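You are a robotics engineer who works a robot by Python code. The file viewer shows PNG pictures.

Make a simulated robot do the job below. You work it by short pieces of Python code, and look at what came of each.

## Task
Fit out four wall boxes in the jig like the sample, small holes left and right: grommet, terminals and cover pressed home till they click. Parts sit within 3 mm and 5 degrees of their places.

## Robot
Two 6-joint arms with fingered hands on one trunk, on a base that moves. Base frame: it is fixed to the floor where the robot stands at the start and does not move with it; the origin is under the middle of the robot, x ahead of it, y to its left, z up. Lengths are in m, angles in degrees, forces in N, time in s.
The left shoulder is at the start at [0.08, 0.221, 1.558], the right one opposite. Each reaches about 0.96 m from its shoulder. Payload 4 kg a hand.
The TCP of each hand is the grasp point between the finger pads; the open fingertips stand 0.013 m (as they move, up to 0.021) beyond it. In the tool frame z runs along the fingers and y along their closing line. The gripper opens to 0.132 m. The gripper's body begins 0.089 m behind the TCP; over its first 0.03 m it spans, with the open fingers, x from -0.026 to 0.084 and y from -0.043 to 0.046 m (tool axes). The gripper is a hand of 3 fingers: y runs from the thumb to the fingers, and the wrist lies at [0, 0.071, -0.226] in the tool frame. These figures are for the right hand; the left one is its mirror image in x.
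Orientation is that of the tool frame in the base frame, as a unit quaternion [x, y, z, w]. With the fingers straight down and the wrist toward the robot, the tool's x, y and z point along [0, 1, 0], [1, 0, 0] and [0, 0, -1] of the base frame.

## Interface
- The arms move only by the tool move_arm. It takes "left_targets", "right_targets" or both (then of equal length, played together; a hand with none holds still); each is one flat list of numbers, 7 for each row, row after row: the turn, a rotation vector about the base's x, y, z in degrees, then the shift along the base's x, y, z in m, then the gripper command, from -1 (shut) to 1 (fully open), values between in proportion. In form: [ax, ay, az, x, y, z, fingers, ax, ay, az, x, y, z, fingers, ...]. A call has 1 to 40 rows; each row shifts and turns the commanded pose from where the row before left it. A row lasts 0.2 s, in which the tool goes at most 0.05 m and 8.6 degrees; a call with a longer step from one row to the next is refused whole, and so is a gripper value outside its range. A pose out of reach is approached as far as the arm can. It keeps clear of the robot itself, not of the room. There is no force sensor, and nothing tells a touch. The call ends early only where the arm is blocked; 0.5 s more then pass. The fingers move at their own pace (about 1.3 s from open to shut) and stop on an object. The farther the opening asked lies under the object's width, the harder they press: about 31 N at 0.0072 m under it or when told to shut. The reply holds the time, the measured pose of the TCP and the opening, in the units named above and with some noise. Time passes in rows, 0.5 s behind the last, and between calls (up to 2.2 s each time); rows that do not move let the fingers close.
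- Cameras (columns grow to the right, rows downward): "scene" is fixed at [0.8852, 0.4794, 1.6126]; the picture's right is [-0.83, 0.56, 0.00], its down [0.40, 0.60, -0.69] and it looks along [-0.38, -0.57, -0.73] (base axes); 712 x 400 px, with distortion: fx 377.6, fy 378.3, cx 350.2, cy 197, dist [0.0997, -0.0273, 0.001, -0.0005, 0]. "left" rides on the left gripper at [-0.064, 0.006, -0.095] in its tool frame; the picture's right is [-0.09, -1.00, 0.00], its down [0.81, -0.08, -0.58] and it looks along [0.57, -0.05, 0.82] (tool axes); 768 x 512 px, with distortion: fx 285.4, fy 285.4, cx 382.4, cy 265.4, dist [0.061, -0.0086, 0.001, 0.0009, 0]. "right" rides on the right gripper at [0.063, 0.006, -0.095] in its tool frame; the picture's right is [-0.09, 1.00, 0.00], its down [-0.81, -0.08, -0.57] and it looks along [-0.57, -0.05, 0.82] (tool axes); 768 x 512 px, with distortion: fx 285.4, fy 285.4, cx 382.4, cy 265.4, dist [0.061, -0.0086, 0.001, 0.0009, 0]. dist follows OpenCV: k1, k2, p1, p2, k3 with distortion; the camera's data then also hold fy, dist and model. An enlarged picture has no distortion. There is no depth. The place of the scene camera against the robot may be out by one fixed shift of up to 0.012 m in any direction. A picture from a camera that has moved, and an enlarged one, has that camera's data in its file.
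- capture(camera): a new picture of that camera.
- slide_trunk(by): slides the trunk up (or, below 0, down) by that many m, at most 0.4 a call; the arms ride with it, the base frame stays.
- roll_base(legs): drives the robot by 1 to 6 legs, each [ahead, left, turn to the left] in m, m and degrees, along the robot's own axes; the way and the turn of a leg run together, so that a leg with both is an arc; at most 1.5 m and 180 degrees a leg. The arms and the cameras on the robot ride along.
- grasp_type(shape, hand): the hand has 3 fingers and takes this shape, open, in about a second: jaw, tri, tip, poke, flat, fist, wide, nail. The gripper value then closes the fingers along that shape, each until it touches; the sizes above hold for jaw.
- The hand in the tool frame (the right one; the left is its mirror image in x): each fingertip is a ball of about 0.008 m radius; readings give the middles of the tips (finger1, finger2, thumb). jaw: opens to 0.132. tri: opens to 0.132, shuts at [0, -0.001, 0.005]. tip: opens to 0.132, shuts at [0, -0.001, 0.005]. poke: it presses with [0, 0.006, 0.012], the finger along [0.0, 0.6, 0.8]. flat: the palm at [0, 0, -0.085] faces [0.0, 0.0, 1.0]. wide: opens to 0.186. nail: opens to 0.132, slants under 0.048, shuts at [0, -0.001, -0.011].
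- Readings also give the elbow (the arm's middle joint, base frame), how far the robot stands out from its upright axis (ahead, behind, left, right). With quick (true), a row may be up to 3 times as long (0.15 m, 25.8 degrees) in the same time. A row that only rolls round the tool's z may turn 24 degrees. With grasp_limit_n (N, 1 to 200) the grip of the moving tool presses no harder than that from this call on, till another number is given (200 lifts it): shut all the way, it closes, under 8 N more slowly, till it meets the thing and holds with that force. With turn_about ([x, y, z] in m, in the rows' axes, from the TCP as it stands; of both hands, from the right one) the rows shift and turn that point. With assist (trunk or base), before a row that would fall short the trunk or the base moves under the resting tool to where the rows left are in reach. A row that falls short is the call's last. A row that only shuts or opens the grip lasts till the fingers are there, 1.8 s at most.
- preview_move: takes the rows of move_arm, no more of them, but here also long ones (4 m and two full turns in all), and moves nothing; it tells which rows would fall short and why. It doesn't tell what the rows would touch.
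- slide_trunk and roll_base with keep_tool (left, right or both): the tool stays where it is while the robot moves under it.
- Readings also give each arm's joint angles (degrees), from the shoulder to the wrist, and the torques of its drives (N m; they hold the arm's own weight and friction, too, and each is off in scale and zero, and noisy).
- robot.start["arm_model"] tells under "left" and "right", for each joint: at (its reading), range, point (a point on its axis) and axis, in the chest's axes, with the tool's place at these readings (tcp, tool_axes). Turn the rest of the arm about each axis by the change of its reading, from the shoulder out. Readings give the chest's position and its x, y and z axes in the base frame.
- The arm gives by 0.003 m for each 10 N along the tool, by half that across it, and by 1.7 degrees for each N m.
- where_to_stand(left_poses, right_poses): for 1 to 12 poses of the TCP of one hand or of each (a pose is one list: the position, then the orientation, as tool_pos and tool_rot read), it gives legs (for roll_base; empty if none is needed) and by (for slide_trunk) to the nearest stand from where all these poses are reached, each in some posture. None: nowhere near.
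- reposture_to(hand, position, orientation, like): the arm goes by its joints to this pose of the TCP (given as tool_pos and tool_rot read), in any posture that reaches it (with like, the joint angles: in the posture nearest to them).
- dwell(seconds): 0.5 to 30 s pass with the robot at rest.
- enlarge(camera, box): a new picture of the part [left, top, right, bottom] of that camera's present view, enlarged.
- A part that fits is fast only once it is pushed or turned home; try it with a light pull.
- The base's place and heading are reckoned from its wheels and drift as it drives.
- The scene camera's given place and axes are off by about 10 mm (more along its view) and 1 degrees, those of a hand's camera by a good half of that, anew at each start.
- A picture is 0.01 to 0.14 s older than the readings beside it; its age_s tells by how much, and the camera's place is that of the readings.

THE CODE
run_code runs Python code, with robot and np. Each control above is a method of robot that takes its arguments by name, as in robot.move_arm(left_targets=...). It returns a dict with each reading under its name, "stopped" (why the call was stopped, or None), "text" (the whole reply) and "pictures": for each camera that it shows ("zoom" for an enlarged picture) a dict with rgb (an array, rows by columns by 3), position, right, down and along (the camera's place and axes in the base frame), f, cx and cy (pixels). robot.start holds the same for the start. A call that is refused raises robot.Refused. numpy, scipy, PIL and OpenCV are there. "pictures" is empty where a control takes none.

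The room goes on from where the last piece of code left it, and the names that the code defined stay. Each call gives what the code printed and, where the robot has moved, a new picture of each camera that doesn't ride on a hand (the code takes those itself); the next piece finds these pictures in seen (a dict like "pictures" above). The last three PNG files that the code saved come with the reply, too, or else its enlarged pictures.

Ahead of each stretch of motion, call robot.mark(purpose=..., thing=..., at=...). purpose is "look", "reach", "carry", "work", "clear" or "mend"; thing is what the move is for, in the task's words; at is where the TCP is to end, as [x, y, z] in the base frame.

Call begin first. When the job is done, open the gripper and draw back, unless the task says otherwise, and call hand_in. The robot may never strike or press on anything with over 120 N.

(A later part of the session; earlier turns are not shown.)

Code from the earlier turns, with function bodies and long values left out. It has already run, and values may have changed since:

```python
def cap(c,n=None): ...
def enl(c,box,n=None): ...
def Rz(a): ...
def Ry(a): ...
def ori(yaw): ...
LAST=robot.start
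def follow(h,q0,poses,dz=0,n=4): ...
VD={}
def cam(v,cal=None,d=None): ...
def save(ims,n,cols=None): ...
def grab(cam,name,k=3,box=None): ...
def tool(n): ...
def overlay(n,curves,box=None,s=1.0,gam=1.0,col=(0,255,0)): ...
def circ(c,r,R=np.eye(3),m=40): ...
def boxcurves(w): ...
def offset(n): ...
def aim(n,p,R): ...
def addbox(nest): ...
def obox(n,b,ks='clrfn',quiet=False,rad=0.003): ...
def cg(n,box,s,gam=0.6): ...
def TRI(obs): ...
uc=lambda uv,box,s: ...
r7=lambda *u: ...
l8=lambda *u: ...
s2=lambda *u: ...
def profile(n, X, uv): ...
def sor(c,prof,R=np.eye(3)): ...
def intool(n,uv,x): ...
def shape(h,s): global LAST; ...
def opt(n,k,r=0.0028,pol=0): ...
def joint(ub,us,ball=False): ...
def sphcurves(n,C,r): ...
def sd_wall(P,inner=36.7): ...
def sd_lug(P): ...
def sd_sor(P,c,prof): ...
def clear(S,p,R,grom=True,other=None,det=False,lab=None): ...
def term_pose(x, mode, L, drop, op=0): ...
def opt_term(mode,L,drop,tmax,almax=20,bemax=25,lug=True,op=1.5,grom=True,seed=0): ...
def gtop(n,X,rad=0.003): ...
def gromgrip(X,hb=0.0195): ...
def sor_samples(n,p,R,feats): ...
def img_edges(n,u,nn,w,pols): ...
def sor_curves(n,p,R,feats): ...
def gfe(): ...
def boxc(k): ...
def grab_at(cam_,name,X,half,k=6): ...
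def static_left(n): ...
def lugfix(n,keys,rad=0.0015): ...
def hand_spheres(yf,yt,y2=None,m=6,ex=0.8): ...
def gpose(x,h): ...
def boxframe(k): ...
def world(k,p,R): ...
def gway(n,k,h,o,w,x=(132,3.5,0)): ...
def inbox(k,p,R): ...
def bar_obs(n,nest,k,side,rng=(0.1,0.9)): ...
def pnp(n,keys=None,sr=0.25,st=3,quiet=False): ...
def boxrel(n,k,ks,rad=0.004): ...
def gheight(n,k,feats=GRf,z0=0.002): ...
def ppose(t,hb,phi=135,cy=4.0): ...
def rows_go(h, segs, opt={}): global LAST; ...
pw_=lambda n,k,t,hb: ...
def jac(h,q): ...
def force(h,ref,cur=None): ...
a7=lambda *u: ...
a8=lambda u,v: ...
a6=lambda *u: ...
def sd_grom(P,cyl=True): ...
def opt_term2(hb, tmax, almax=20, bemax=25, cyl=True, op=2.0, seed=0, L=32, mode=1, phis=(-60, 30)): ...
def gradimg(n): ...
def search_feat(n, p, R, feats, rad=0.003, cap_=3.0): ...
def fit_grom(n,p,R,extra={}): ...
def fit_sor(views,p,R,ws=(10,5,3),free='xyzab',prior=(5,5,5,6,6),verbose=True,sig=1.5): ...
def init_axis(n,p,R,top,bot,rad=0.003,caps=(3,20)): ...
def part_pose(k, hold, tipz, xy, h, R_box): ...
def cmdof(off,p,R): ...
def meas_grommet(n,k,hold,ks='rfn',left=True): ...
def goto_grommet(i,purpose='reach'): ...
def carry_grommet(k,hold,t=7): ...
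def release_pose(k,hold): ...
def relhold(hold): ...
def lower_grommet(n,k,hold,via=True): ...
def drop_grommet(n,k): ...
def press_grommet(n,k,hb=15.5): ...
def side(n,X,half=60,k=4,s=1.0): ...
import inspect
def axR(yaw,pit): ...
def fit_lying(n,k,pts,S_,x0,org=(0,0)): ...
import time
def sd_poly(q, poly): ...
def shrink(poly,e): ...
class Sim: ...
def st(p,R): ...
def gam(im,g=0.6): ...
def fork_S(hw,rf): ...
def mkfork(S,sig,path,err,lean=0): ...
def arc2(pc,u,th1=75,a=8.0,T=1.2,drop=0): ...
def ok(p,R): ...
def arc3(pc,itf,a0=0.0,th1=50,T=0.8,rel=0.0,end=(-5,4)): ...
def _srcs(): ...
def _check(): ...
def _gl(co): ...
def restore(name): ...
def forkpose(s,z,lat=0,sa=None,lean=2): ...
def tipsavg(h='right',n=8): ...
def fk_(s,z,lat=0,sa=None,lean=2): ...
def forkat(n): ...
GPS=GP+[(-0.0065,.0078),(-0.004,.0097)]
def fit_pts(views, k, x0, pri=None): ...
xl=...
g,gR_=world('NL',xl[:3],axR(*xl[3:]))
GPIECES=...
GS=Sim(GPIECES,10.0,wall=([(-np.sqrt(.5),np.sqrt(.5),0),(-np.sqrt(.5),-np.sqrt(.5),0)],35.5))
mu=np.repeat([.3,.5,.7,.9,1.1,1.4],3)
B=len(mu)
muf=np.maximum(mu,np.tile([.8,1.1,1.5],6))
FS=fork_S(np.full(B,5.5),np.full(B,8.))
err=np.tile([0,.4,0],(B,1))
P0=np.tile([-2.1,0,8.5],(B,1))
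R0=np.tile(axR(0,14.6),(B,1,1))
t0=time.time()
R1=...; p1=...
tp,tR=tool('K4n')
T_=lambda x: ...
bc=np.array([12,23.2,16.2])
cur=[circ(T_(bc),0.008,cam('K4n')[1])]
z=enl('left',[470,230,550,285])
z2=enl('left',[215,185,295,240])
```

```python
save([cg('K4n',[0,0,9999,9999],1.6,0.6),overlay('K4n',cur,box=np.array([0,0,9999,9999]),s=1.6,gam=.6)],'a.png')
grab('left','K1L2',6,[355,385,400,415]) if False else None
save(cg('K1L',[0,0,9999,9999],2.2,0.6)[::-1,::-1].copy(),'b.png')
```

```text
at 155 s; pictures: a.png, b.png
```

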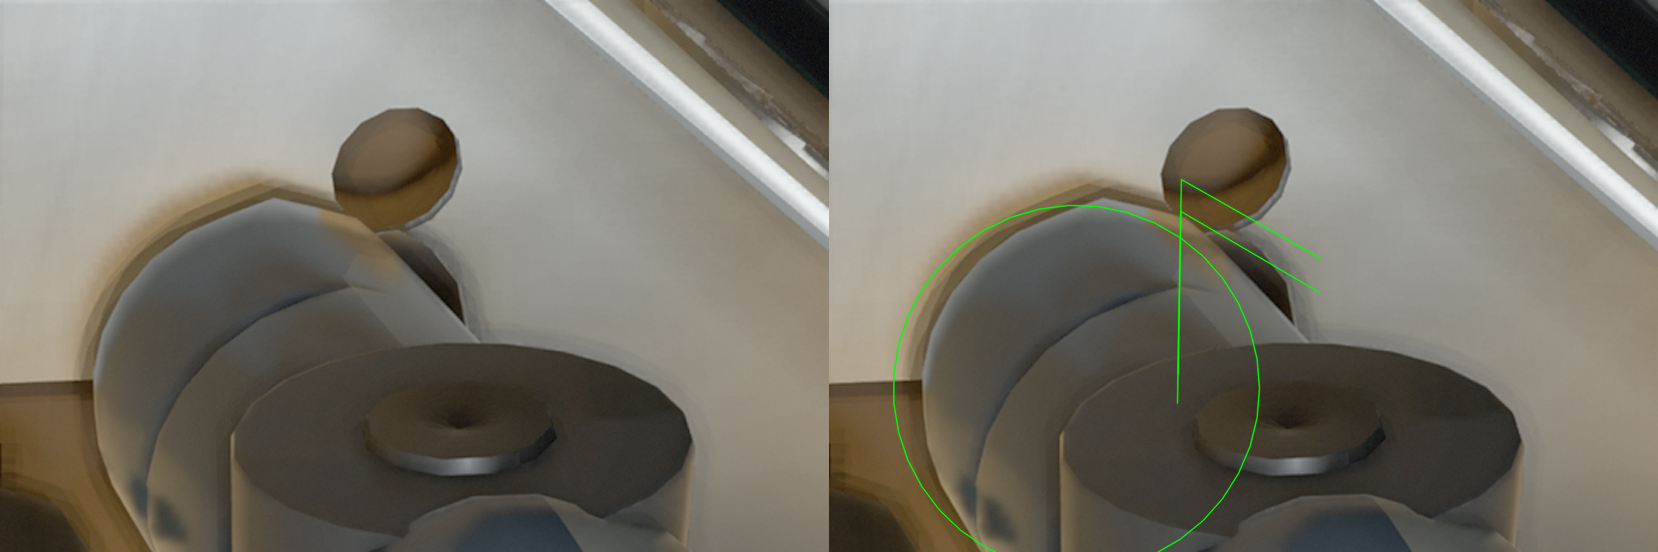

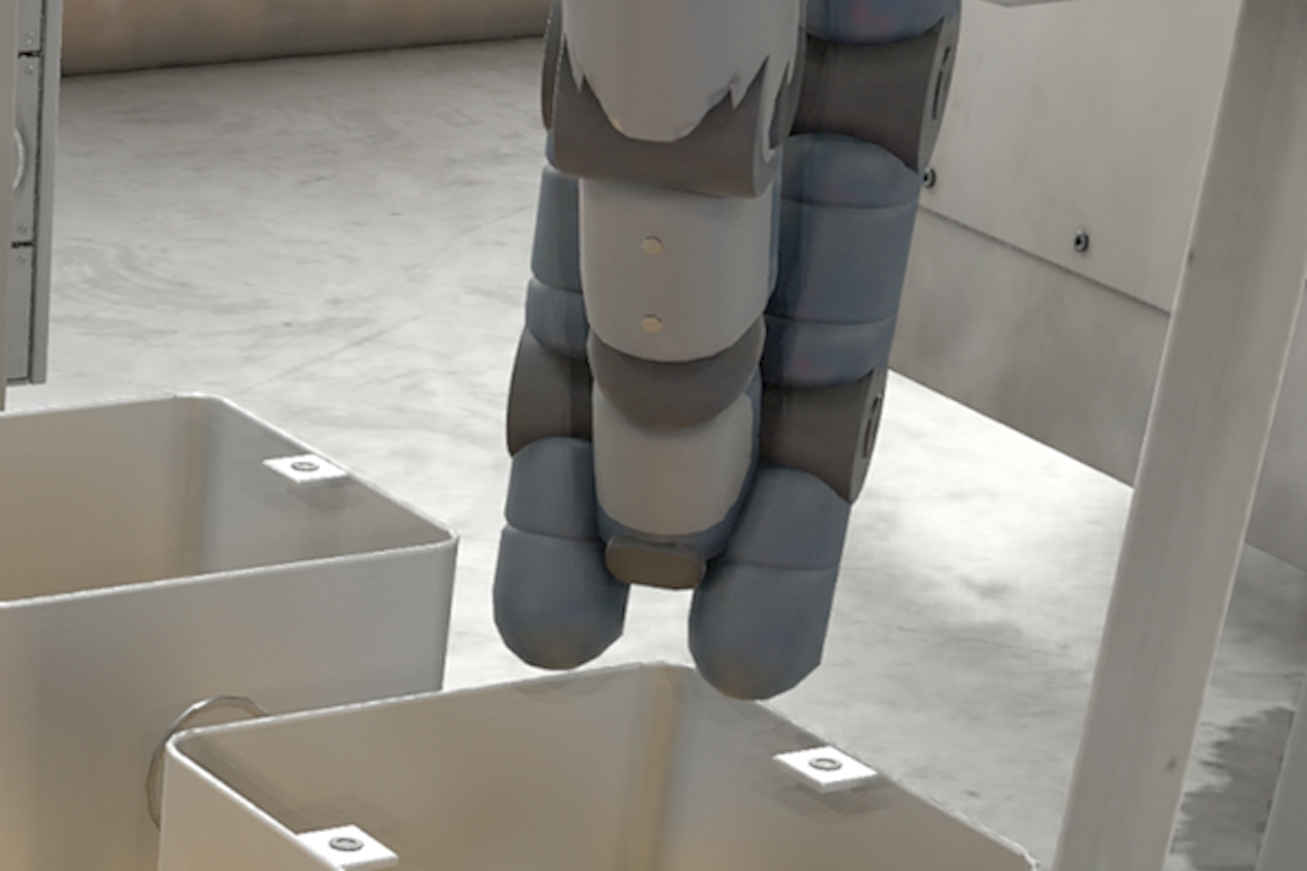

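```python
def fork_S(hw,rf,nz):
    S=[];o=0*hw
    for l in(12,-12):
        for dy,dz,dr in((0,0,0),(2,-7,0),(4,-14,.3)): S.append(np.c_[dy+o,l+o,-dz+o,rf+dr])
        for dy,dz in((6,nz-.9),(8.6,2.5+o)): S.append(np.c_[dy+o,l-np.sign(l)*(hw-.9),-dz,.9+o])
    for dy,l,dz,r in((-1.5,0,-14.5,8.5),(-5.5,0,-22,8.7),(-9,0,-30,9),(-4.5,4,-4.5,.9),(-4.5,-4,-4.5,.9),(-8.5,0,-8.5,1)): S.append(np.c_[dy+o,l+o,-dz+o,r+o])
    S=np.stack(S,1);S[...,0]*=-1;return S
def mkf(S,W,err,lean=2):
    # W: (B or 1,n,5): t,s,lat,z,yaw
    S=S.copy();S[...,:3]=S[...,:3]@Ry(lean).T;W=np.array(W,float);W=W[None] if W.ndim==2 else W;ts=W[0,:,0]
    def f(t):
        x=np.interp(t,ts,np.arange(len(ts)));i=min(int(x),len(ts)-2);w=W[:,i]+(W[:,i+1]-W[:,i])*(x-i);c,s_=np.cos(np.radians(w[:,4:5])),np.sin(np.radians(w[:,4:5]))
        o=S.copy();o[...,0]=c*S[...,0]-s_*S[...,1];o[...,1]=s_*S[...,0]+c*S[...,1];o[...,:3]+=(w[:,1:4]+err)[:,None];return o
    return f
def ens(B,seed=1):
    r=np.random.default_rng(seed);mu=np.linspace(.3,1.1,B);muf=np.maximum(mu,r.uniform(.8,1.5,B));return mu,muf,fork_S(r.uniform(3.5,5.3,B),r.uniform(7.7,8.3,B),r.uniform(7.5,9.3,B)),r.normal(0,.45,(B,3))
def stt(p,R): return np.c_[p,np.degrees(np.arctan2(R[:,1,2],R[:,0,2])),np.degrees(np.arcsin(R[:,2,2]))]
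def multi(Ws,P0,R0,E,T,it=36):
    m=len(Ws);B=len(P0);rp=lambda a:np.concatenate([a]*m);W=np.repeat(np.array(Ws,float),B,0)
    p,R=GS.run(rp(P0),rp(R0),rp(E[0]),rp(E[1]),mkf(rp(E[2]),W,rp(E[3])),T=T,it=it,kk=2,K=8);return stt(p,R).reshape(m,B,5),GS.fm.reshape(m,B)
E=ens(12);B=12;c0=Rz(-45)@[6.8,4.2,13.6]
P0=np.tile(c0,(B,1));R0=np.tile(axR(-26,-8),(B,1,1));p1,R1=GS.run(P0,R0,E[0],E[1],T=.5);print(stt(p1,R1).round(1)[::3])
a_=np.array([np.cos(np.radians(-26)),np.sin(np.radians(-26))]);s0=c0[:2]+14*a_
Ws=[[(0,*s0,31,-24),(.15,*s0,z0,-24),(.45,*(c0[:2]+5*a_),z0,-20),(.8,*e1,z1,y1),(1.0,e1[0]+3,e1[1],z1+6,y1),(1.1,e1[0]+3,e1[1],z1+6,y1)] for z0,e1,z1,y1 in((28.3,(2,0),24.5,0),(28.3,(0,0),24,8),(27,(2,0),23.5,0),(27,(-1,0),23,5),(27,(4,1),23.5,10))]
t0=time.time();o,fm=multi(Ws,P0,R0,E,1.1);print(time.time()-t0)
for oo,ff in zip(o,fm): print(oo.round(0).astype(int).T,ff.round(0))
```

```text
[[  3.3  -1.9  11.2 -28.8   0. ]
 [  6.2  -2.9  12.8 -25.4  -5.3]
 [  6.5  -3.1  13.  -25.1  -5.8]
 [  6.6  -3.1  13.  -25.   -6. ]]
14.190136194229126
[[ -2  -6  -5  -4  -1  -3  -1   0  -2   1  -3   1]
 [  1  -2   3   4   1   0   1   0   0  -1   0   0]
 [  8  16  10  10   8   9   8   9   8  11   8  11]
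 [-19  -7 -28 -40 -25   3 -30 -36  -5 -41   7  -2]
 [ 15 -19   4   4  15  12  15  11  15   0  13   0]] [12. 28. 22. 23. 13. 19. 17. 17. 15. 25. 15. 36.]
[[ -3  -5  -5  -5  -4  -8  -4   1  -3  -5  -5  -2]
 [  1   0   2   0   1  -1   1  -2  -1   3  -5   0]
 [  8  10  11  15   9  15   9  11   9  11  13  15]
 [-17   0 -15   0 -11  19 -14 -45  15 -29  25   2]
 [ 13   4  -1 -14  11 -15   8   0  12   2  -6  24]] [15. 33. 33. 28. 21. 36. 21. 19. 32. 32. 33. 59.]
[[ -4  -1  -4  -2  -3  -4  -1  -5  -1  -4  -2  -6]
 [  1   0   0   0   0   0   0   1   1   4   0   0]
 [  9  14   9  14   8   9  14  10  14  11  14  16]
 [-19  -1  -4   0   0   3   0 -15  -5 -37   0  -1]
 [ 10  24   8  14  13  10  30   6  27  -1  24 -16]] [18. 24. 35. 27. 23. 34. 22. 25. 32. 30. 34. 60.]
[[ -4  -2  -7  -3  -6  -5  -2  -7  -3  -6  -3  -4]
 [  0   0   3   0  -1   0  -2   2   0   0   0   0]
 [  9  14  12  14  14  14  15  12  15  16  14  15]
 [  0  -2 -21   3   4   0  11 -14  -2  -5   8   1]
 [ 11  28  -2  28  -9   6  24  -1  28  -3  28  16]] [37. 53. 54. 46. 41. 58. 50. 32. 64. 61. 50. 86.]
[[ -5  -3  -4  -2  -3  -4   2  -4  -2  -2  -3  -5]
 [  2  -1  -1  -1   0  -1   0  -2   0   0   0  -1]
 [ 10   9   9  15   8   9  11  17   8   8   8  16]
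 [-19   9  12  12   5   8   9  -2   9  -2   2   7]
 [  4  12  11   7  14  11   0 -19  14  15  14 -18]] [28. 23. 24. 16. 20. 22. 24. 24. 27. 33. 30. 48.]
at 155 s; pictures: none, as the robot has not moved
```

```python
B=16;E=ens(B);r_=np.random.default_rng(3)
P0=np.tile([7.7,-1.9,13.4],(B,1));R0=np.tile(axR(-26,-6.5),(B,1,1));P0,R0=GS.run(P0,R0,E[0]*0+1,E[1],T=.3);print(stt(P0,R0)[0].round(1));c0=P0[0]
def U(y): return np.array([np.cos(np.radians(y)),np.sin(np.radians(y))])
def steer(itf,back,y1,fw,sh=0,a0=0):
    s0=c0[:2]+(2.6+a0)*U(-26);z0=29.5-itf;s1=s0-back*U(-26);s2=s1+[0,sh];s3=s2+fw*U(y1)
    return [(0,*s0,31,-26),(.12,*s0,z0,-26),(.27,*s1,z0+.2,-26),(.7,*s2,z0+.2,y1),(.9,*s3,z0+.1*fw,y1),(1.0,*s3,33,y1),(1.1,*s3,33,y1)]
Ws=[steer(1.8,3,2,3),steer(1.8,0.5,2,1),steer(1.8,3,2,3,2),steer(1.8,1.5,2,7,1),steer(1.8,3,2,3,0,1.5)]
t0=time.time();o,fm=multi(Ws,P0,R0,E,1.1);print(time.time()-t0)
for oo,ff in zip(o,fm): print(oo.round(0).astype(int).T,ff.round(0))
```

```text
[  6.9  -3.2  13.2 -25.1  -6.6]
34.16573929786682
[[  4  -3   4   4   4   3   6   5   5   4   0   4   3   5   6   0]
 [ -1  -1   0   0   0   1  -2  -1  -1   0   0   0   0  -1  -2   0]
 [ 11   9  11  11  11  11  13  12  12  11  10  11  11  12  12  10]
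 [-15  21  -2   0   0   3 -19 -11 -15  -7  16  -5  -8  -8 -21   9]
 [  0  12   0   0   0   0  -5  -2  -3   0   9   0   0  -3  -4   9]] [22. 31. 22. 22. 22. 16. 24. 20. 22. 26. 34. 23. 18. 14. 27. 23.]
[[  4  -1  -1   0   2   7   7   1   7   7   6   4   7   6   5  -2]
 [ -1   1   0   0   1  -2  -2   1  -2  -2  -1  -1  -2  -2  -1  -1]
 [ 11   8   9  10  11  13  13  10  13  13  12  11  13  13  12   9]
 [ -8 -27  21  11   2 -15 -20   0 -16 -17 -11  -9 -15 -17 -12  24]
 [  0  16  12   9   2  -6  -5   6  -5  -5  -3   0  -6  -5  -2  13]] [24. 35. 22. 22. 24. 16. 27. 20. 25. 29. 38. 23. 18. 14. 30. 27.]
[[  4   4   5   6   4   5   9   6   6   6   2   5   4   7   3   0]
 [  0   0   0  -1   0  -1  -5  -2  -2  -2  -7  -1  -1  -2   0   0]
 [ 11  11  12  12  11  12  14  13  13  12  14  12  11  13  11  10]
 [ -4  -5  -5  -6  -4 -17   5 -14 -18 -15  19  -8 -19 -13   0  14]
 [  0   0  -3  -3   0  -2  -9  -5  -5  -4  -8  -2  -1  -5   0  10]] [22. 31. 22. 22. 22. 16. 24. 20. 22. 26. 34. 23. 18. 14. 27. 23.]
[[ 11   9  11   3   7  10   6   7   7   9  11   6   6  13   7   7]
 [ -2  -2  -2   1  -8  -1  -4  -7  -8  -2  -1  -9  -4   5  -9  -2]
 [ 14  17  14  11  16  14  13  16  15  14  18  15  13  14  14  21]
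 [  0 -13   0  14  -1 -24 -27  -7  -1  12 -21   6 -33 -35  17 -30]
 [ -9 -23  -9   0 -16  -9  -6 -18 -14  -9 -25 -14  -6  -9  -9 -34]] [23. 33. 22. 23. 34. 25. 31. 28. 35. 41. 52. 47. 29. 29. 42. 54.]
[[  4   4   3   2   1   3   1   1   2   3   6   4   0   5   5   3]
 [ -1  -9   1   1   0  -1   0  -2   1   1 -10  -1   0  -1  -1  -9]
 [ 11  14  11  11  10  11  16  11  11  11  14  12   9  12  12  14]
 [-12   8  10  13   5 -17  -9  10   3   4  -6 -18 -28  -6 -13  22]
 [  0  -9   0   2   5   0 -18   0   1   0   5  -1  13  -2  -3  -9]] [21. 30. 21. 20. 20. 15. 23. 19. 22. 24. 36. 22. 16. 13. 32. 23.]
at 155 s; pictures: none, as the robot has not moved
```

```python
FB=np.array([0,24.5,16.2]);OFK=(offset('K4')[0],np.eye(3))
def fk2(xy,z,yaw,lean=0):
    R=Rz(yaw)@Ry(lean)@ori(180);return cmdof(OFK,*world('NL',np.r_[xy,z]-R@FB,R))
def forkat(n):
    tp,tR=tool(n);p_,R_=inbox('NL',tp,tR);return (p_+R_@FB).round(1),round(np.degrees(np.arctan2(-R_[1,1],-R_[0,1])),1)
print(forkat('K4'));c0=np.array([6.8,4.2]);top=c0+2.7*U(19)
robot.mark(purpose='mend',thing='toppled grommet',at=fk2(top,28,19)[0].tolist())
rows_go('right',[(*fk2((-8,-9),25,40,1),None,2),(*fk2((-3,-4),34,31),None,2),(*fk2(top,33,19),None,3)])
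ref=LAST
cap('right');grab('right','K5',3,[230,90,630,400]);boxrel('K5','NL','rf');print(forkat('K5'))
g,gR_=world('NL',xl[:3],axR(*xl[3:]));GPS=[(0,.0125),(.003,.0125),(.018,.01),(.0276,.005),(-.0065,.0078)]
save(overlay('K5',sor(g,GPS,gR_)+boxcurves(boxframe('NL')),s=1.3,gam=.45),'a.png')
```

```text
(array([-6.4, -7.5, 10.5]), np.float64(43.2))
right t 156.7 pos [0.3963 0.0473 0.911 ] err mm [-0.6  3.8  1.7] rot err [ 0.07  0.25 -0.08] open 0.0001 q [-46.9, -3.3, 0.0, 92.4, -29.5, -60.7, -129.7] chest z 1.5581
   tips [[0.0121, 0.0245, 0.0159], [-0.0125, 0.0232, 0.0155], [-0.0007, 0.0241, 0.001]] tq [-0.09, 8.8, -0.1, 7.6, -0.37, 0.16, 0.08]
K5 pose corr (base) mm [-1.2 -0.9 -0. ] deg [-0.    0.04 -0.01] cost 0.3
offset [-0.5  2.2  0.9]
(array([ 8.8,  5.2, 33. ]), np.float64(19.0))
at 157 s; pictures: scene, a.png
```

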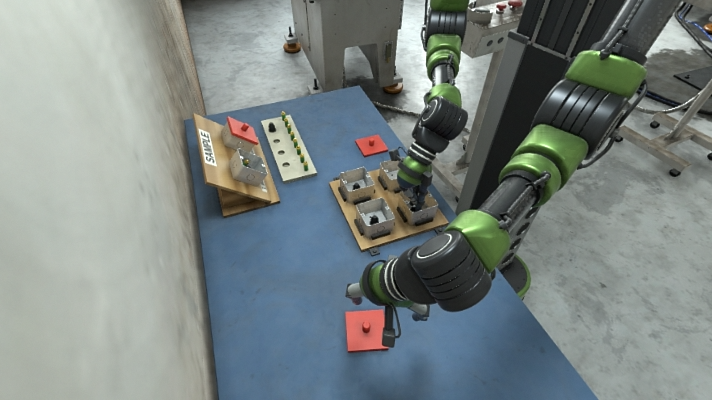

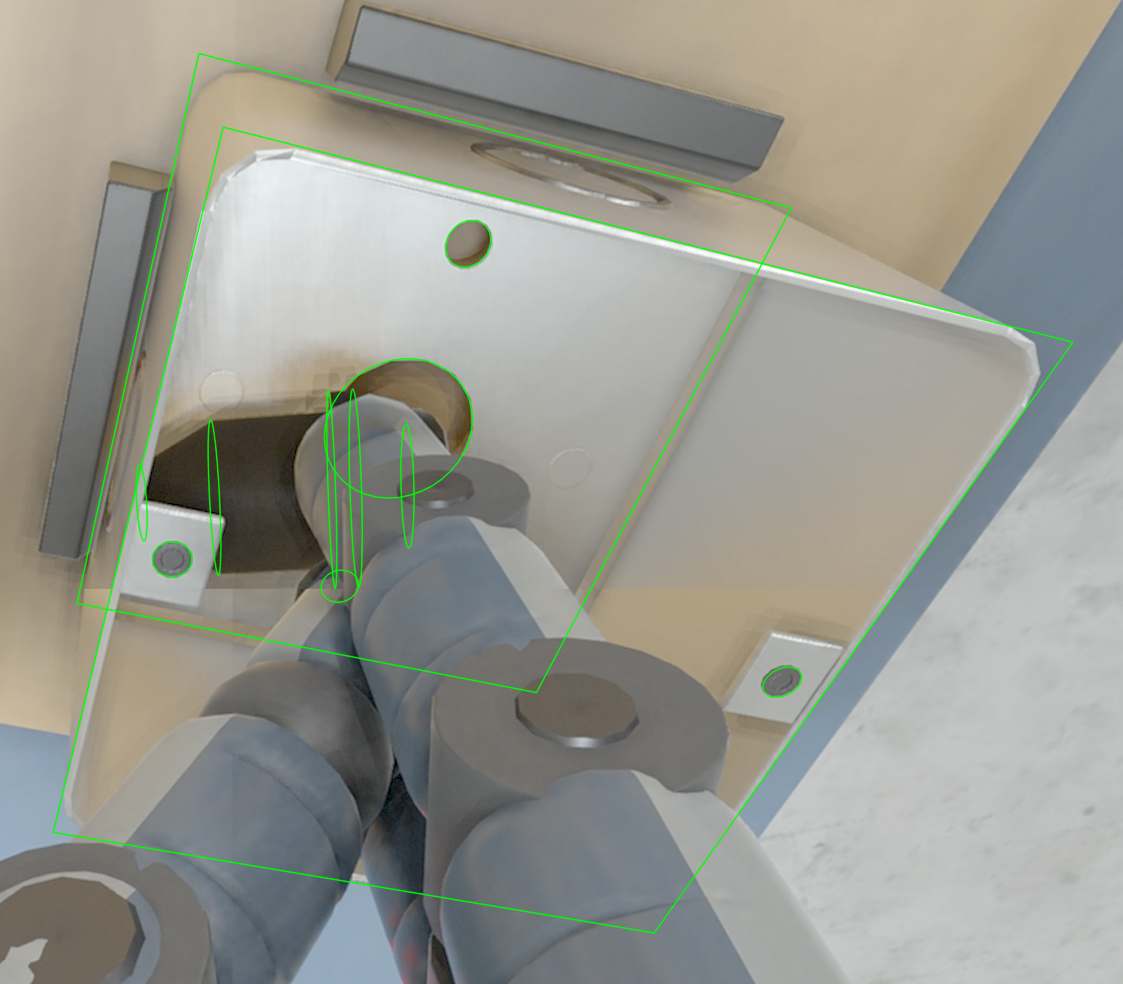

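```python
OFK=(offset('K5')[0],np.eye(3))
s1=top-2.3*U(19)
rows_go('right',[(*fk2(top,27.7,19),None,3),(*fk2(s1,27.8,19),None,2),(*fk2(s1+[-0.3,0.6],27.8,46),None,5)])
print(force('right',ref))
cap('right');grab('right','K6',3,[230,90,630,400]);boxrel('K6','NL','rf');print(forkat('K6'))
g,gR_=world('NL',[5.5,4.6,12.6],axR(45,-2))
save(overlay('K6',sor(g,GPS,gR_)+boxcurves(boxframe('NL')),s=1.3,gam=.45),'a.png')
grab('scene','K6s',6,[395,185,445,225]);save(overlay('K6s',sor(g,GPS,gR_)+boxcurves(boxframe('NL')),box=np.array([110,40,380,287]),s=3,gam=.5),'b.png')
```

```text
right t 159.2 pos [0.391  0.0584 0.9067] err mm [-0.2  3.7  2.5] rot err [ 0.06  0.1  -0.11] open 0.0001 q [-44.1, -4.9, 0.0, 93.2, -10.5, -49.5, -163.4] chest z 1.5581
   tips [[0.0121, 0.0261, 0.0168], [-0.0125, 0.0232, 0.0155], [-0.0007, 0.0241, 0.001]] tq [0.33, 6.82, -0.15, 7.73, 0.03, 0.41, 0.04]
(array([-0. , -1.8,  2.3]), array([ 0.97, -1.86,  0.71,  0.08,  0.1 , -0.18]))
K6 pose corr (base) mm [-1.8 -1.1 -0.7] deg [ 0.    0.02 -0.  ] cost 0.6
offset [-0.8  1.8  1.4]
(array([ 6.5,  4.6, 28.4]), np.float64(45.8))
at 159 s; pictures: scene, a.png, b.png
```

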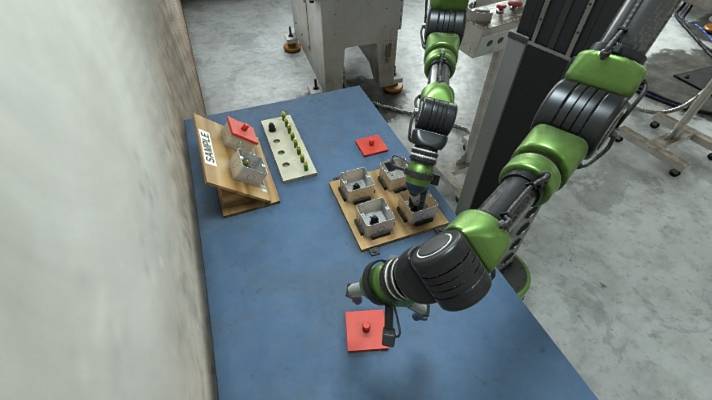

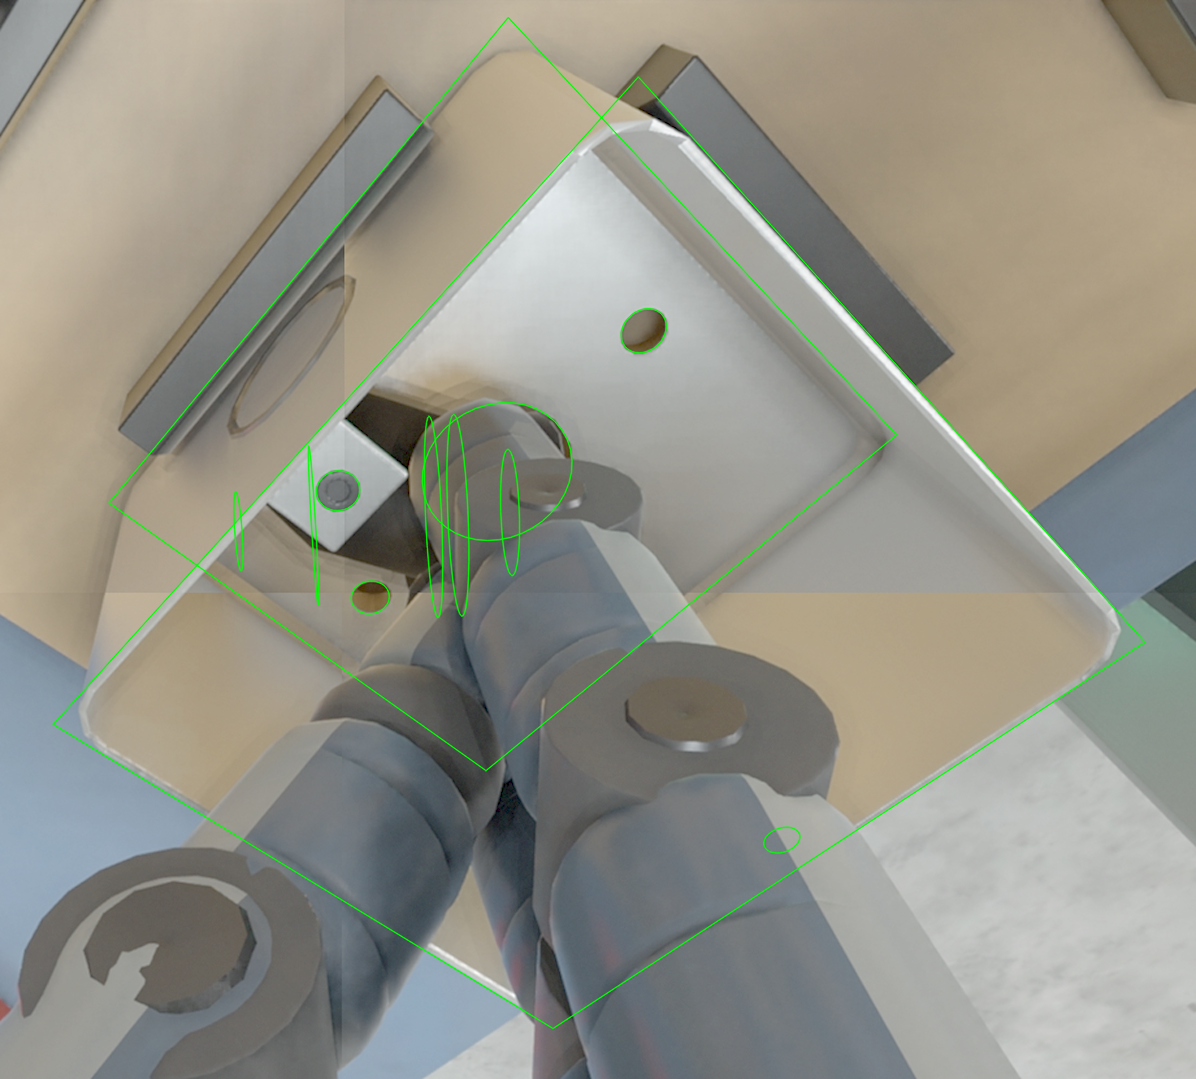

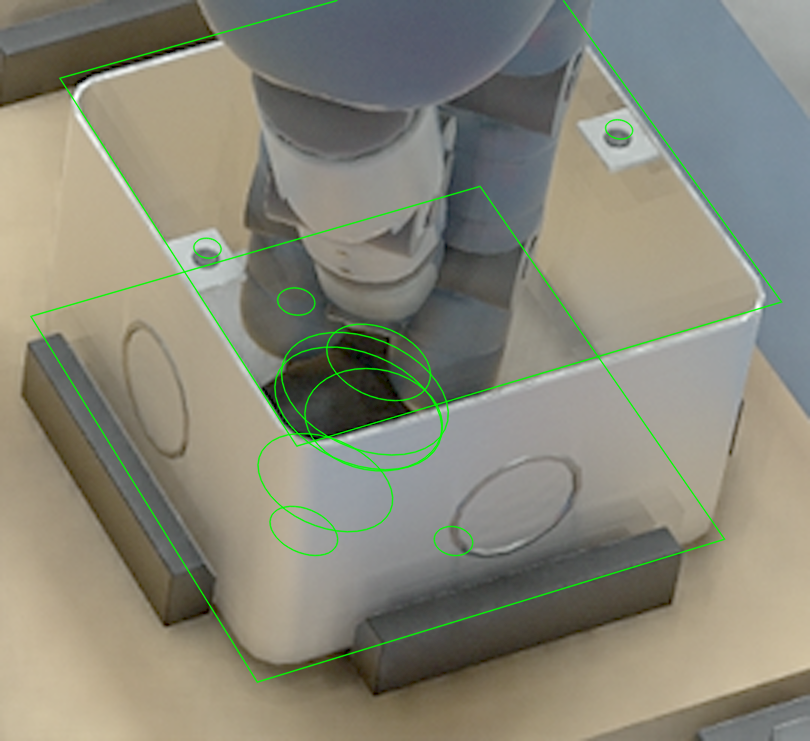

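```python
grab('right','K6z',6,[350,180,445,265]);VD['K6z']=VD['K6']
save(cg('K6z',[0,0,9999,9999],1.5,0.4),'a.png');save(cg('K6s',[130,90,320,220],6,0.4),'b.png')
```

```text
at 159 s; pictures: a.png, b.png
```

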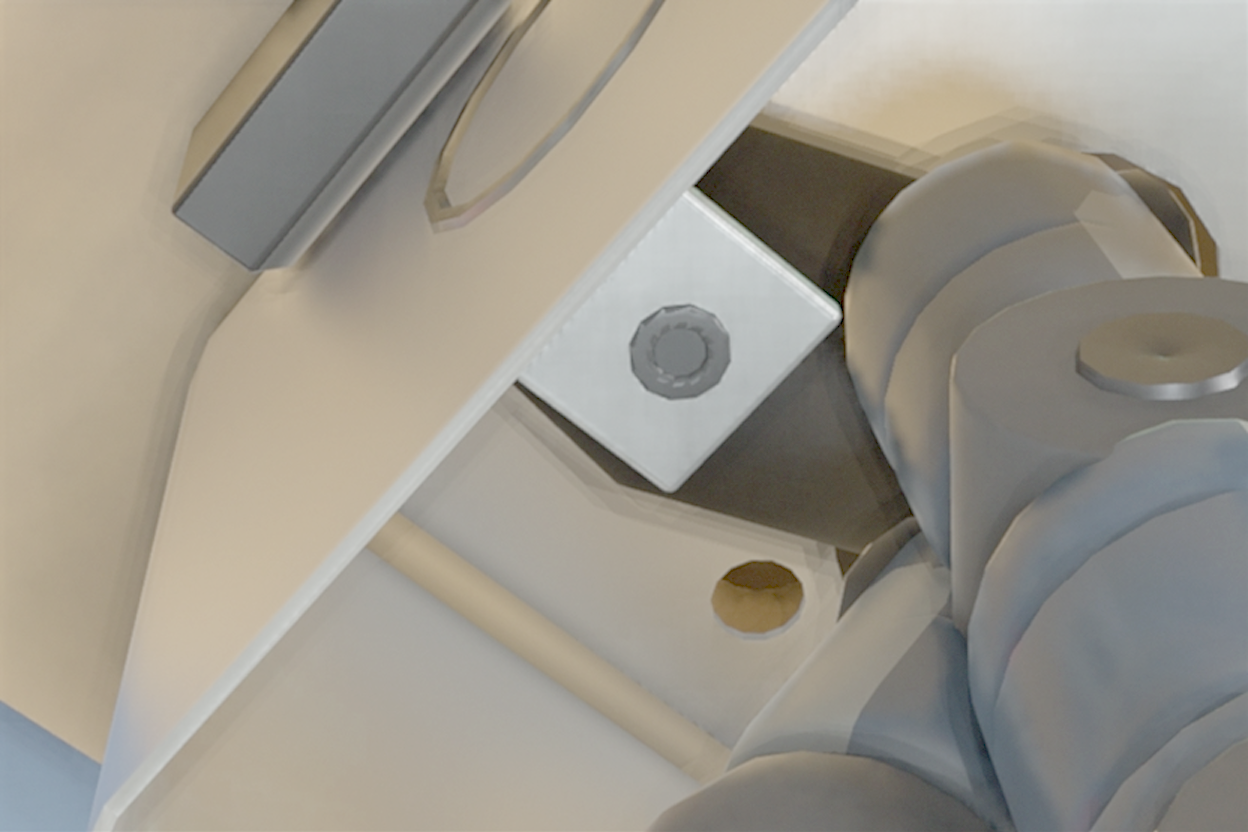

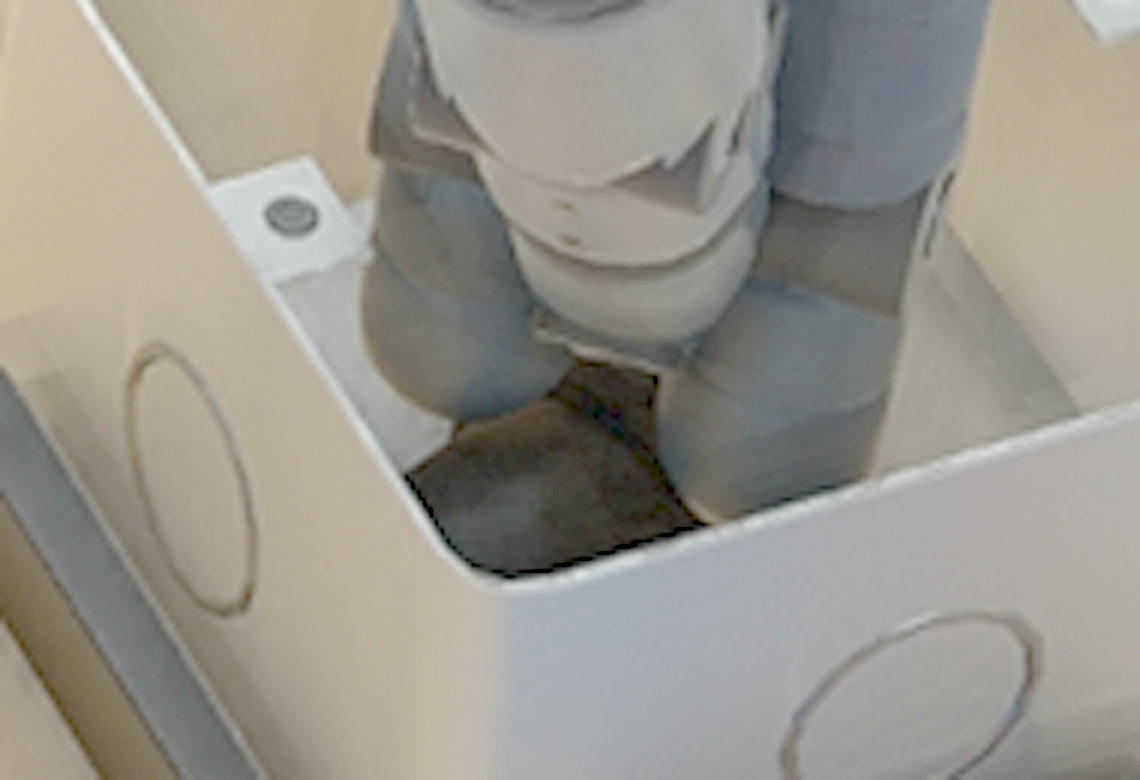

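```python
xl=fit_pts({'K6z':(1.5,{('cyl',3,18,9.9):[(750,126),(915,178),(640,490),(858,552)],(18,9.9):[(615,483)],(3,12.4):[(837,547),(842,575)]})},'NL',[5,2,12,22,0],pri=[5,5,.7,10,3])
g,gR_=world('NL',xl[:3],axR(*xl[3:]))
save([overlay('K6z',sor(g,GPS,gR_)+boxcurves(boxframe('NL')),box=np.array([0,0,9999,9999]),s=1.1,gam=.4),overlay('K6s',sor(g,GPS,gR_)+boxcurves(boxframe('NL')),box=np.array([110,40,380,287]),s=3,gam=.5)],'a.png')
```

```text
[ 4.8  3.3 11.9 21.8  0.5] [-0.   0.1 -0.  -0.   0.   0.1 -0.1 -0.   0.3 -0.1 -0.   0.2]
at 159 s; pictures: a.png
```

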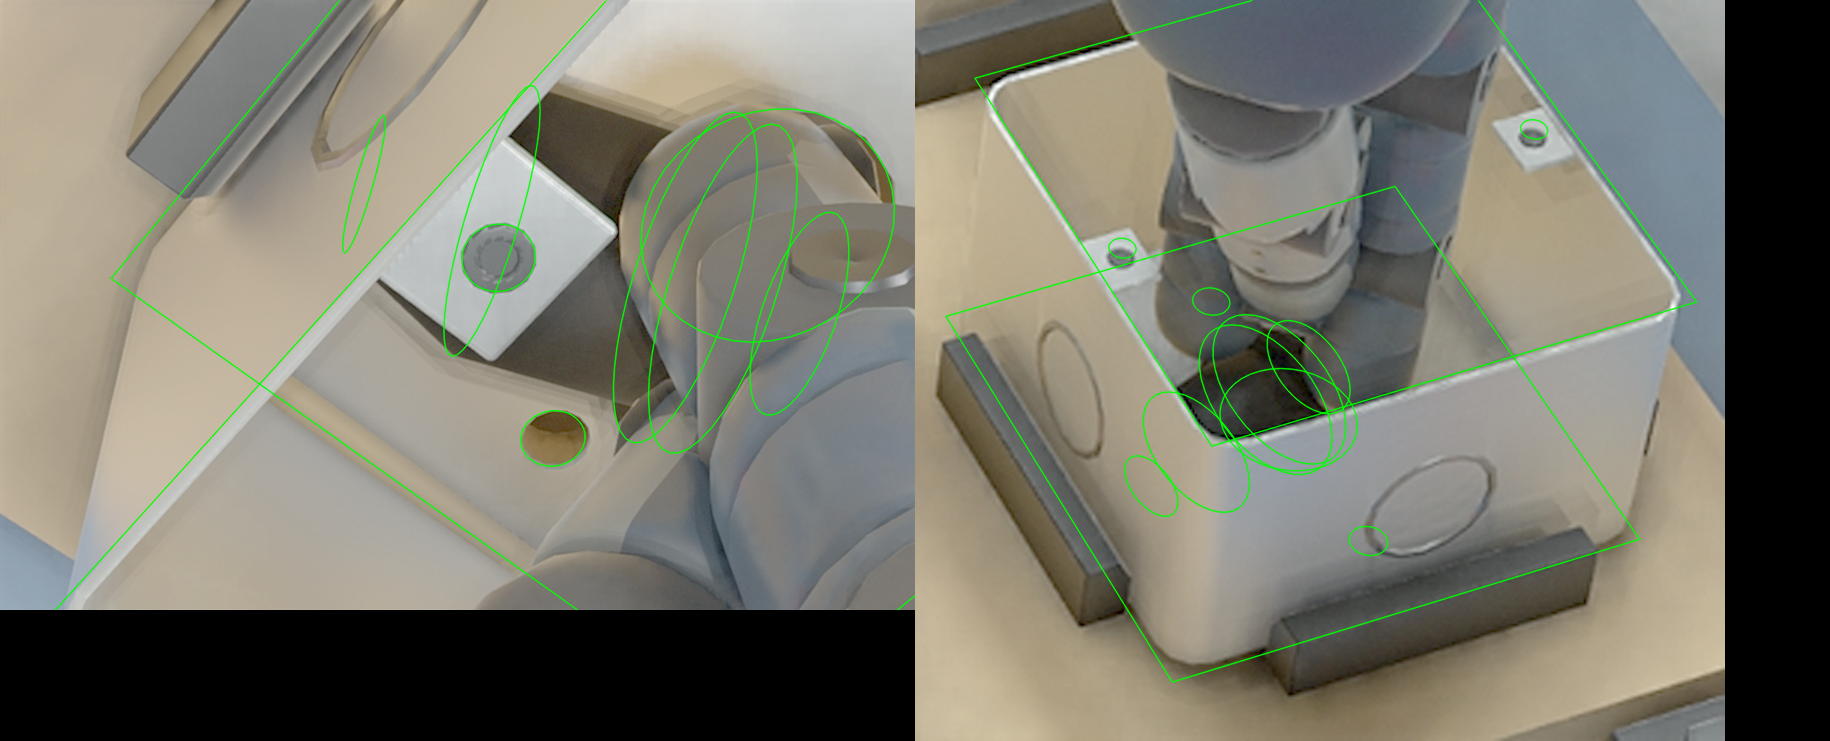

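```python
import os,multiprocessing as mp; print(os.cpu_count(), len(os.sched_getaffinity(0)))
B=8;E=ens(B);E=(np.linspace(.45,1.1,B),)+E[1:];E=(E[0],np.maximum(E[0],E[1]))+E[2:]
P0=np.tile(Rz(-45)@[4.8,3.0,12.2],(B,1));R0=np.tile(axR(-23,-1),(B,1,1));P0,R0=GS.run(P0,R0,E[0],E[1],T=.3);print(stt(P0,R0).round(1))
c0=P0[-1,:2]
def pushW(l0,y0,e1,z1,y1,e2,z2,y2,b=15.5,z0=10.6):
    s0=c0-b*U(-23)+l0*U(67);return [(0,*s0,z0,y0),(.1,*(s0+1.5*U(-23)),z0,y0),(.55,*e1,z1,y1),(.95,*e2,z2,y2),(1.05,e2[0]-2,e2[1],z2,y2),(1.2,e2[0]-2,e2[1],z2,y2)]
Ws=[pushW(0,-23,(-3.5,-1.5),14.5,-5,(0.5,-1),15,5),pushW(0,-10,(-4,-3),14.5,7,(0.5,-1.5),15,7),pushW(-5,5,(-2,-3),14.5,7,(2,-2),15,7,b=16),pushW(-3,5,(-3,-3),14.5,7,(1,-2),15,7,b=16),pushW(0,-23,(-5,-5),14.5,0,(0,-3),15,7)]
t0=time.time();o,fm=multi(Ws,P0,R0,E,1.2);print(time.time()-t0)
for oo,ff in zip(o,fm): print(oo.round(0).astype(int).T,ff.round(0))
```

```text
2 2
[[  8.8   6.6  11.2 -24.5   0. ]
 [  4.4  -1.3  11.6 -17.   -1.2]
 [  4.1  -1.2  11.4 -15.7  -0.7]
 [  4.5  -1.3  11.6 -16.2  -1.4]
 [  4.7  -1.3  11.8 -15.8  -1.9]
 [  4.9  -1.4  11.8 -15.8  -2.1]
 [  5.   -1.4  11.9 -15.6  -2.3]
 [  5.1  -1.4  12.  -15.2  -2.6]]
11.470504999160767
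[[ 12  12  11  11  11  11  12  15]
 [  3   0  -1  -2  -1  -2  -3  -2]
 [ 14  15  15  15  14  15  15  14]
 [-26 -22 -23 -22 -22 -18 -11   4]
 [ -9 -12 -13 -13 -11 -13 -14  -9]] [ 4. 84. 72. 78. 84. 81. 77. 16.]
[[ 13  14  14  15  14  15  12  15]
 [  8  -2  -2  -2  -2  -1  -1  -1]
 [ 11  14  14  14  14  14  15  14]
 [-21   2   7   1   7   4 -17   6]
 [  0  -9  -9  -9  -9  -9 -14  -9]] [ 1. 30. 17. 17. 16. 19. 70. 22.]
[[ 13  15  14  13  14  14  15  14]
 [  4  -1  -1   0  -1   0   0  -1]
 [ 11  16  15  16  15  16  16  16]
 [-14  -1 -13 -18 -12 -16 -11 -10]
 [  0 -16 -14 -17 -14 -18 -15 -15]] [ 5. 28. 29. 45. 30. 44. 36. 29.]
[[ 12  15  14  14  14  14  14  14]
 [  5  -2  -2  -2  -1  -2  -1  -1]
 [ 11  14  14  14  14  14  15  15]
 [-12   0  -1  -3   0  -4  -4  -5]
 [  0  -9  -9  -9  -9 -10 -13 -12]] [ 0. 20. 12. 11. 10. 13. 19. 15.]
[[ 11  12  14  10  10  10  14  13]
 [  2  -3   1  -3  -2  -3  -3   3]
 [ 14  16  14  15  14  15  14  14]
 [-19 -16  -5 -20 -21 -18   5   3]
 [ -9 -17  -9 -14 -11 -12  -9  -9]] [ 1. 81. 12. 85. 85. 82. 22. 17.]
at 159 s; pictures: none, as the robot has not moved
```

```python
B=14;E=ens(B,5);E=(np.linspace(.4,1.2,B),)+E[1:];E=(E[0],np.maximum(E[0],E[1]))+E[2:];r_=np.random.default_rng(2)
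ya=-23+r_.normal(0,2.5,B);P0=np.array([np.r_[5.3*U(y)+r_.uniform(0,1)*U(y+90),12.5] for y in ya]);R0=np.array([axR(y,-3) for y in ya]);P0,R0=GS.run(P0,R0,E[0]*0+1,E[1],T=.2);print(stt(P0,R0).round(1).T)
c0=(Rz(-45)@[4.8,3.3,0])[:2]
def pushW(l0,y0,e1,z1,y1,e2,z2,y2,b=18.5,z0=10.6):
    s0=c0-b*U(-23)+l0*U(67);return [(0,*s0,z0,y0),(.1,*(s0+2.5*U(-15)),z0,y0),(.55,*e1,z1,y1),(.95,*e2,z2,y2),(1.05,e2[0]-2,e2[1],z2,y2),(1.2,e2[0]-2,e2[1],z2,y2)]
Ws=[pushW(-3,5,(-3,-3),14.5,7,(1,-1.2),15,7),pushW(-3,5,(-4,-3),15.5,7,(1,-1.2),15.5,7),pushW(-4,3,(-4,-3.5),14.5,7,(0.7,-1.5),15,7),pushW(-1,-8,(-4,-3),14.5,7,(0.5,-1),15,7,b=17.5),pushW(-2,0,(-4,-2.5),14.5,7,(0.5,-1),15,7),pushW(-2,0,(-4.5,-4),14.5,7,(0.5,-2),15,7)]
t0=time.time();o,fm=multi(Ws,P0,R0,E,1.2);print(time.time()-t0)
for oo,ff in zip(o,fm): print(oo.round(0).astype(int).T[[0,1,3,4]],ff.round(0))
```

```text
[[  4.7   4.7   4.7   4.5   4.9   4.8   4.7   4.8   4.7   4.7   4.8   4.7   4.7   4.7]
 [ -2.   -2.1  -2.1  -2.5  -1.6  -1.8  -2.1  -1.8  -1.9  -2.1  -1.8  -2.   -2.1  -2.2]
 [ 11.9  11.9  11.9  11.9  11.9  11.9  11.9  11.9  11.9  11.9  11.9  11.9  11.9  11.9]
 [-22.4 -24.1 -23.6 -28.9 -18.5 -20.1 -23.9 -20.8 -22.  -24.1 -20.5 -23.4 -23.6 -24.7]
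 [ -2.2  -2.2  -2.3  -2.2  -2.2  -2.2  -2.2  -2.2  -2.2  -2.2  -2.2  -2.2  -2.2  -2.2]]
19.339515924453735
[[ 14  15  14  15  15  15  15  13  15  15  15  15  13  13]
 [  0  -1   2  -3  -3  -3  -2   0   2   0  -1   5  -1   0]
 [ 10   4   5   3   4   4   0 -14  -2  -4   0  -8  -8 -11]
 [ -9  -9  -9  -9  -9  -9  -9 -19  -9  -9  -9  -9 -13 -16]] [10.  9. 10. 10. 10. 10. 11. 29.  9.  8.  5. 14. 22. 24.]
[[ 14  14  13  14  15  15  15  15  14  14  14  14  14  13]
 [  0   2  -1   1  -1  -3  -3  -1   0   0  -1   2   0   0]
 [ 13   4  16   2   5   5   2   4   6   2   4   5  -4  -8]
 [ -9  -9  -9  -9  -9  -9  -9  -9  -9  -9  -9  -9  -9 -14]] [10.  9. 10. 10. 10. 10. 11.  4.  9.  8.  5. 14.  9. 16.]
[[ 14  15  15  14  15  16  13  13  13  11  15  15  13  13]
 [  1  -1  -1  -1  -1  -1  -1  -1  -1  -2   0   2  -1   0]
 [  6   2   2  -7  -5  -1 -12 -10  -8 -21  -6  -5 -15  -9]
 [ -9  -9  -9  -9  -9  -9 -14 -11  -9 -13  -9  -9 -14  -9]] [ 8.  4.  5.  8.  5.  3. 35. 19. 11. 85.  4.  5. 59. 16.]
[[ 14  15  15  15  15  12  12  12  12  11  14  11  12  12]
 [ -2  -2  -2  -2  -2  -3  -1  -2  -1  -2  -2  -3  -2  -1]
 [ 17  10   7   3   6 -10 -19 -18 -19 -19   2 -16 -19 -20]
 [ -9  -9  -9  -9  -9 -16 -16 -14 -16 -14  -9 -16 -15 -14]] [14.  8.  7.  9. 16. 85. 79. 85. 73. 76.  9. 83. 82. 68.]
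[[ 14  14  15  15  15  12  15  12  13  14  14  12  15  15]
 [ -2   1  -2  -1  -2  -2  -3   0  -1   0  -2  -2   2   6]
 [ 19   5   6   3   7 -14   2 -22  -8  -4   3 -18  -6  -7]
 [ -9  -9  -9  -9  -9 -16  -9 -16 -12  -9  -9 -16  -9  -9]] [ 8.  8.  7.  9.  3. 78. 10. 75. 31.  6.  5. 70.  7. 14.]
[[ 13  14  15  15  15  15  15  14  11  11  14  11  13  15]
 [  1   1  -3  -1   0  -3  -4  -3  -1  -2  -3  -3  -2   5]
 [ 10   4   8   1   4   4   2   7 -20 -20   4 -15  -6  -6]
 [ -9  -9  -9  -9  -9  -9  -9  -9 -15 -14  -9 -16 -10  -9]] [ 8.  8.  7.  9.  3.  4. 10.  4. 76. 79.  5. 78. 21. 14.]
at 159 s; pictures: none, as the robot has not moved
```

```python
OFK=(np.array([-0.0004,0.002,0.001]),np.eye(3))
def fs(s,l,z,y,lean=2): return fk2((Rz(45)@[s,l,0])[:2],z,45+y,lean)
Wp=[fs(7,-1,33.5,1,0),fs(-9,2.5,33,4),fs(-12.5,3.4,24,5),fs(-12.5,3.4,10.8,5),fs(-10.1,2.75,10.8,5),fs(-4,-3,15.5,6),fs(-1.5,-2.1,15.5,6)]
print(follow('right',LAST['right_joint angles'],Wp))
robot.mark(purpose='mend',thing='toppled grommet',at=Wp[-1][0].tolist())
rows_go('right',[(*w_,None,k_) for w_,k_ in zip(Wp[:4],(1,2,1,3))]);ref=LAST
cap('right');grab('right','K7',3,[230,90,630,400]);boxrel('K7','NL','rf');f_,y_=forkat('K7');print(Rz(-45)@f_,y_)
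g,gR_=world('NL',xl[:3],axR(*xl[3:]))
save(overlay('K7',sor(g,GPS,gR_)+boxcurves(boxframe('NL')),s=1.3,gam=.45),'a.png')
```

```text
(np.float64(0.0), np.float64(0.6), 12, [[-44, -5, 0, 94, -10, -50, -164], [-44, -6, 0, 95, -7, -51, -168], [-45, -7, 0, 94, -7, -50, -168], [-45, -6, 0, 91, -7, -48, -168], [-44, -6, 0, 91, -7, -48, -168], [-43, -5, 0, 91, -5, -48, -171], [-43, -5, 0, 91, -5, -48, -171]])
right t 161.0 pos [0.3695 0.0527 0.8892] err mm [-0.8  2.6  2.9] rot err [-0.09  0.18  0.04] open 0.0001 q [-44.8, -6.3, 0.0, 92.1, -7.3, -48.5, -167.9] chest z 1.5581
   tips [[0.0123, 0.0264, 0.0164], [-0.0115, 0.0231, 0.0157], [-0.0007, 0.0241, 0.001]] tq [0.53, 6.31, -0.27, 7.56, -0.06, 0.47, 0.06]
K7 pose corr (base) mm [-0.9 -1.3 -0. ] deg [ 0.04  0.15 -0.08] cost 0.8
offset [-0.6  0.9  2.2]
[-13.3643   2.6163  12.1   ] 50.1
at 161 s; pictures: scene, a.png
```

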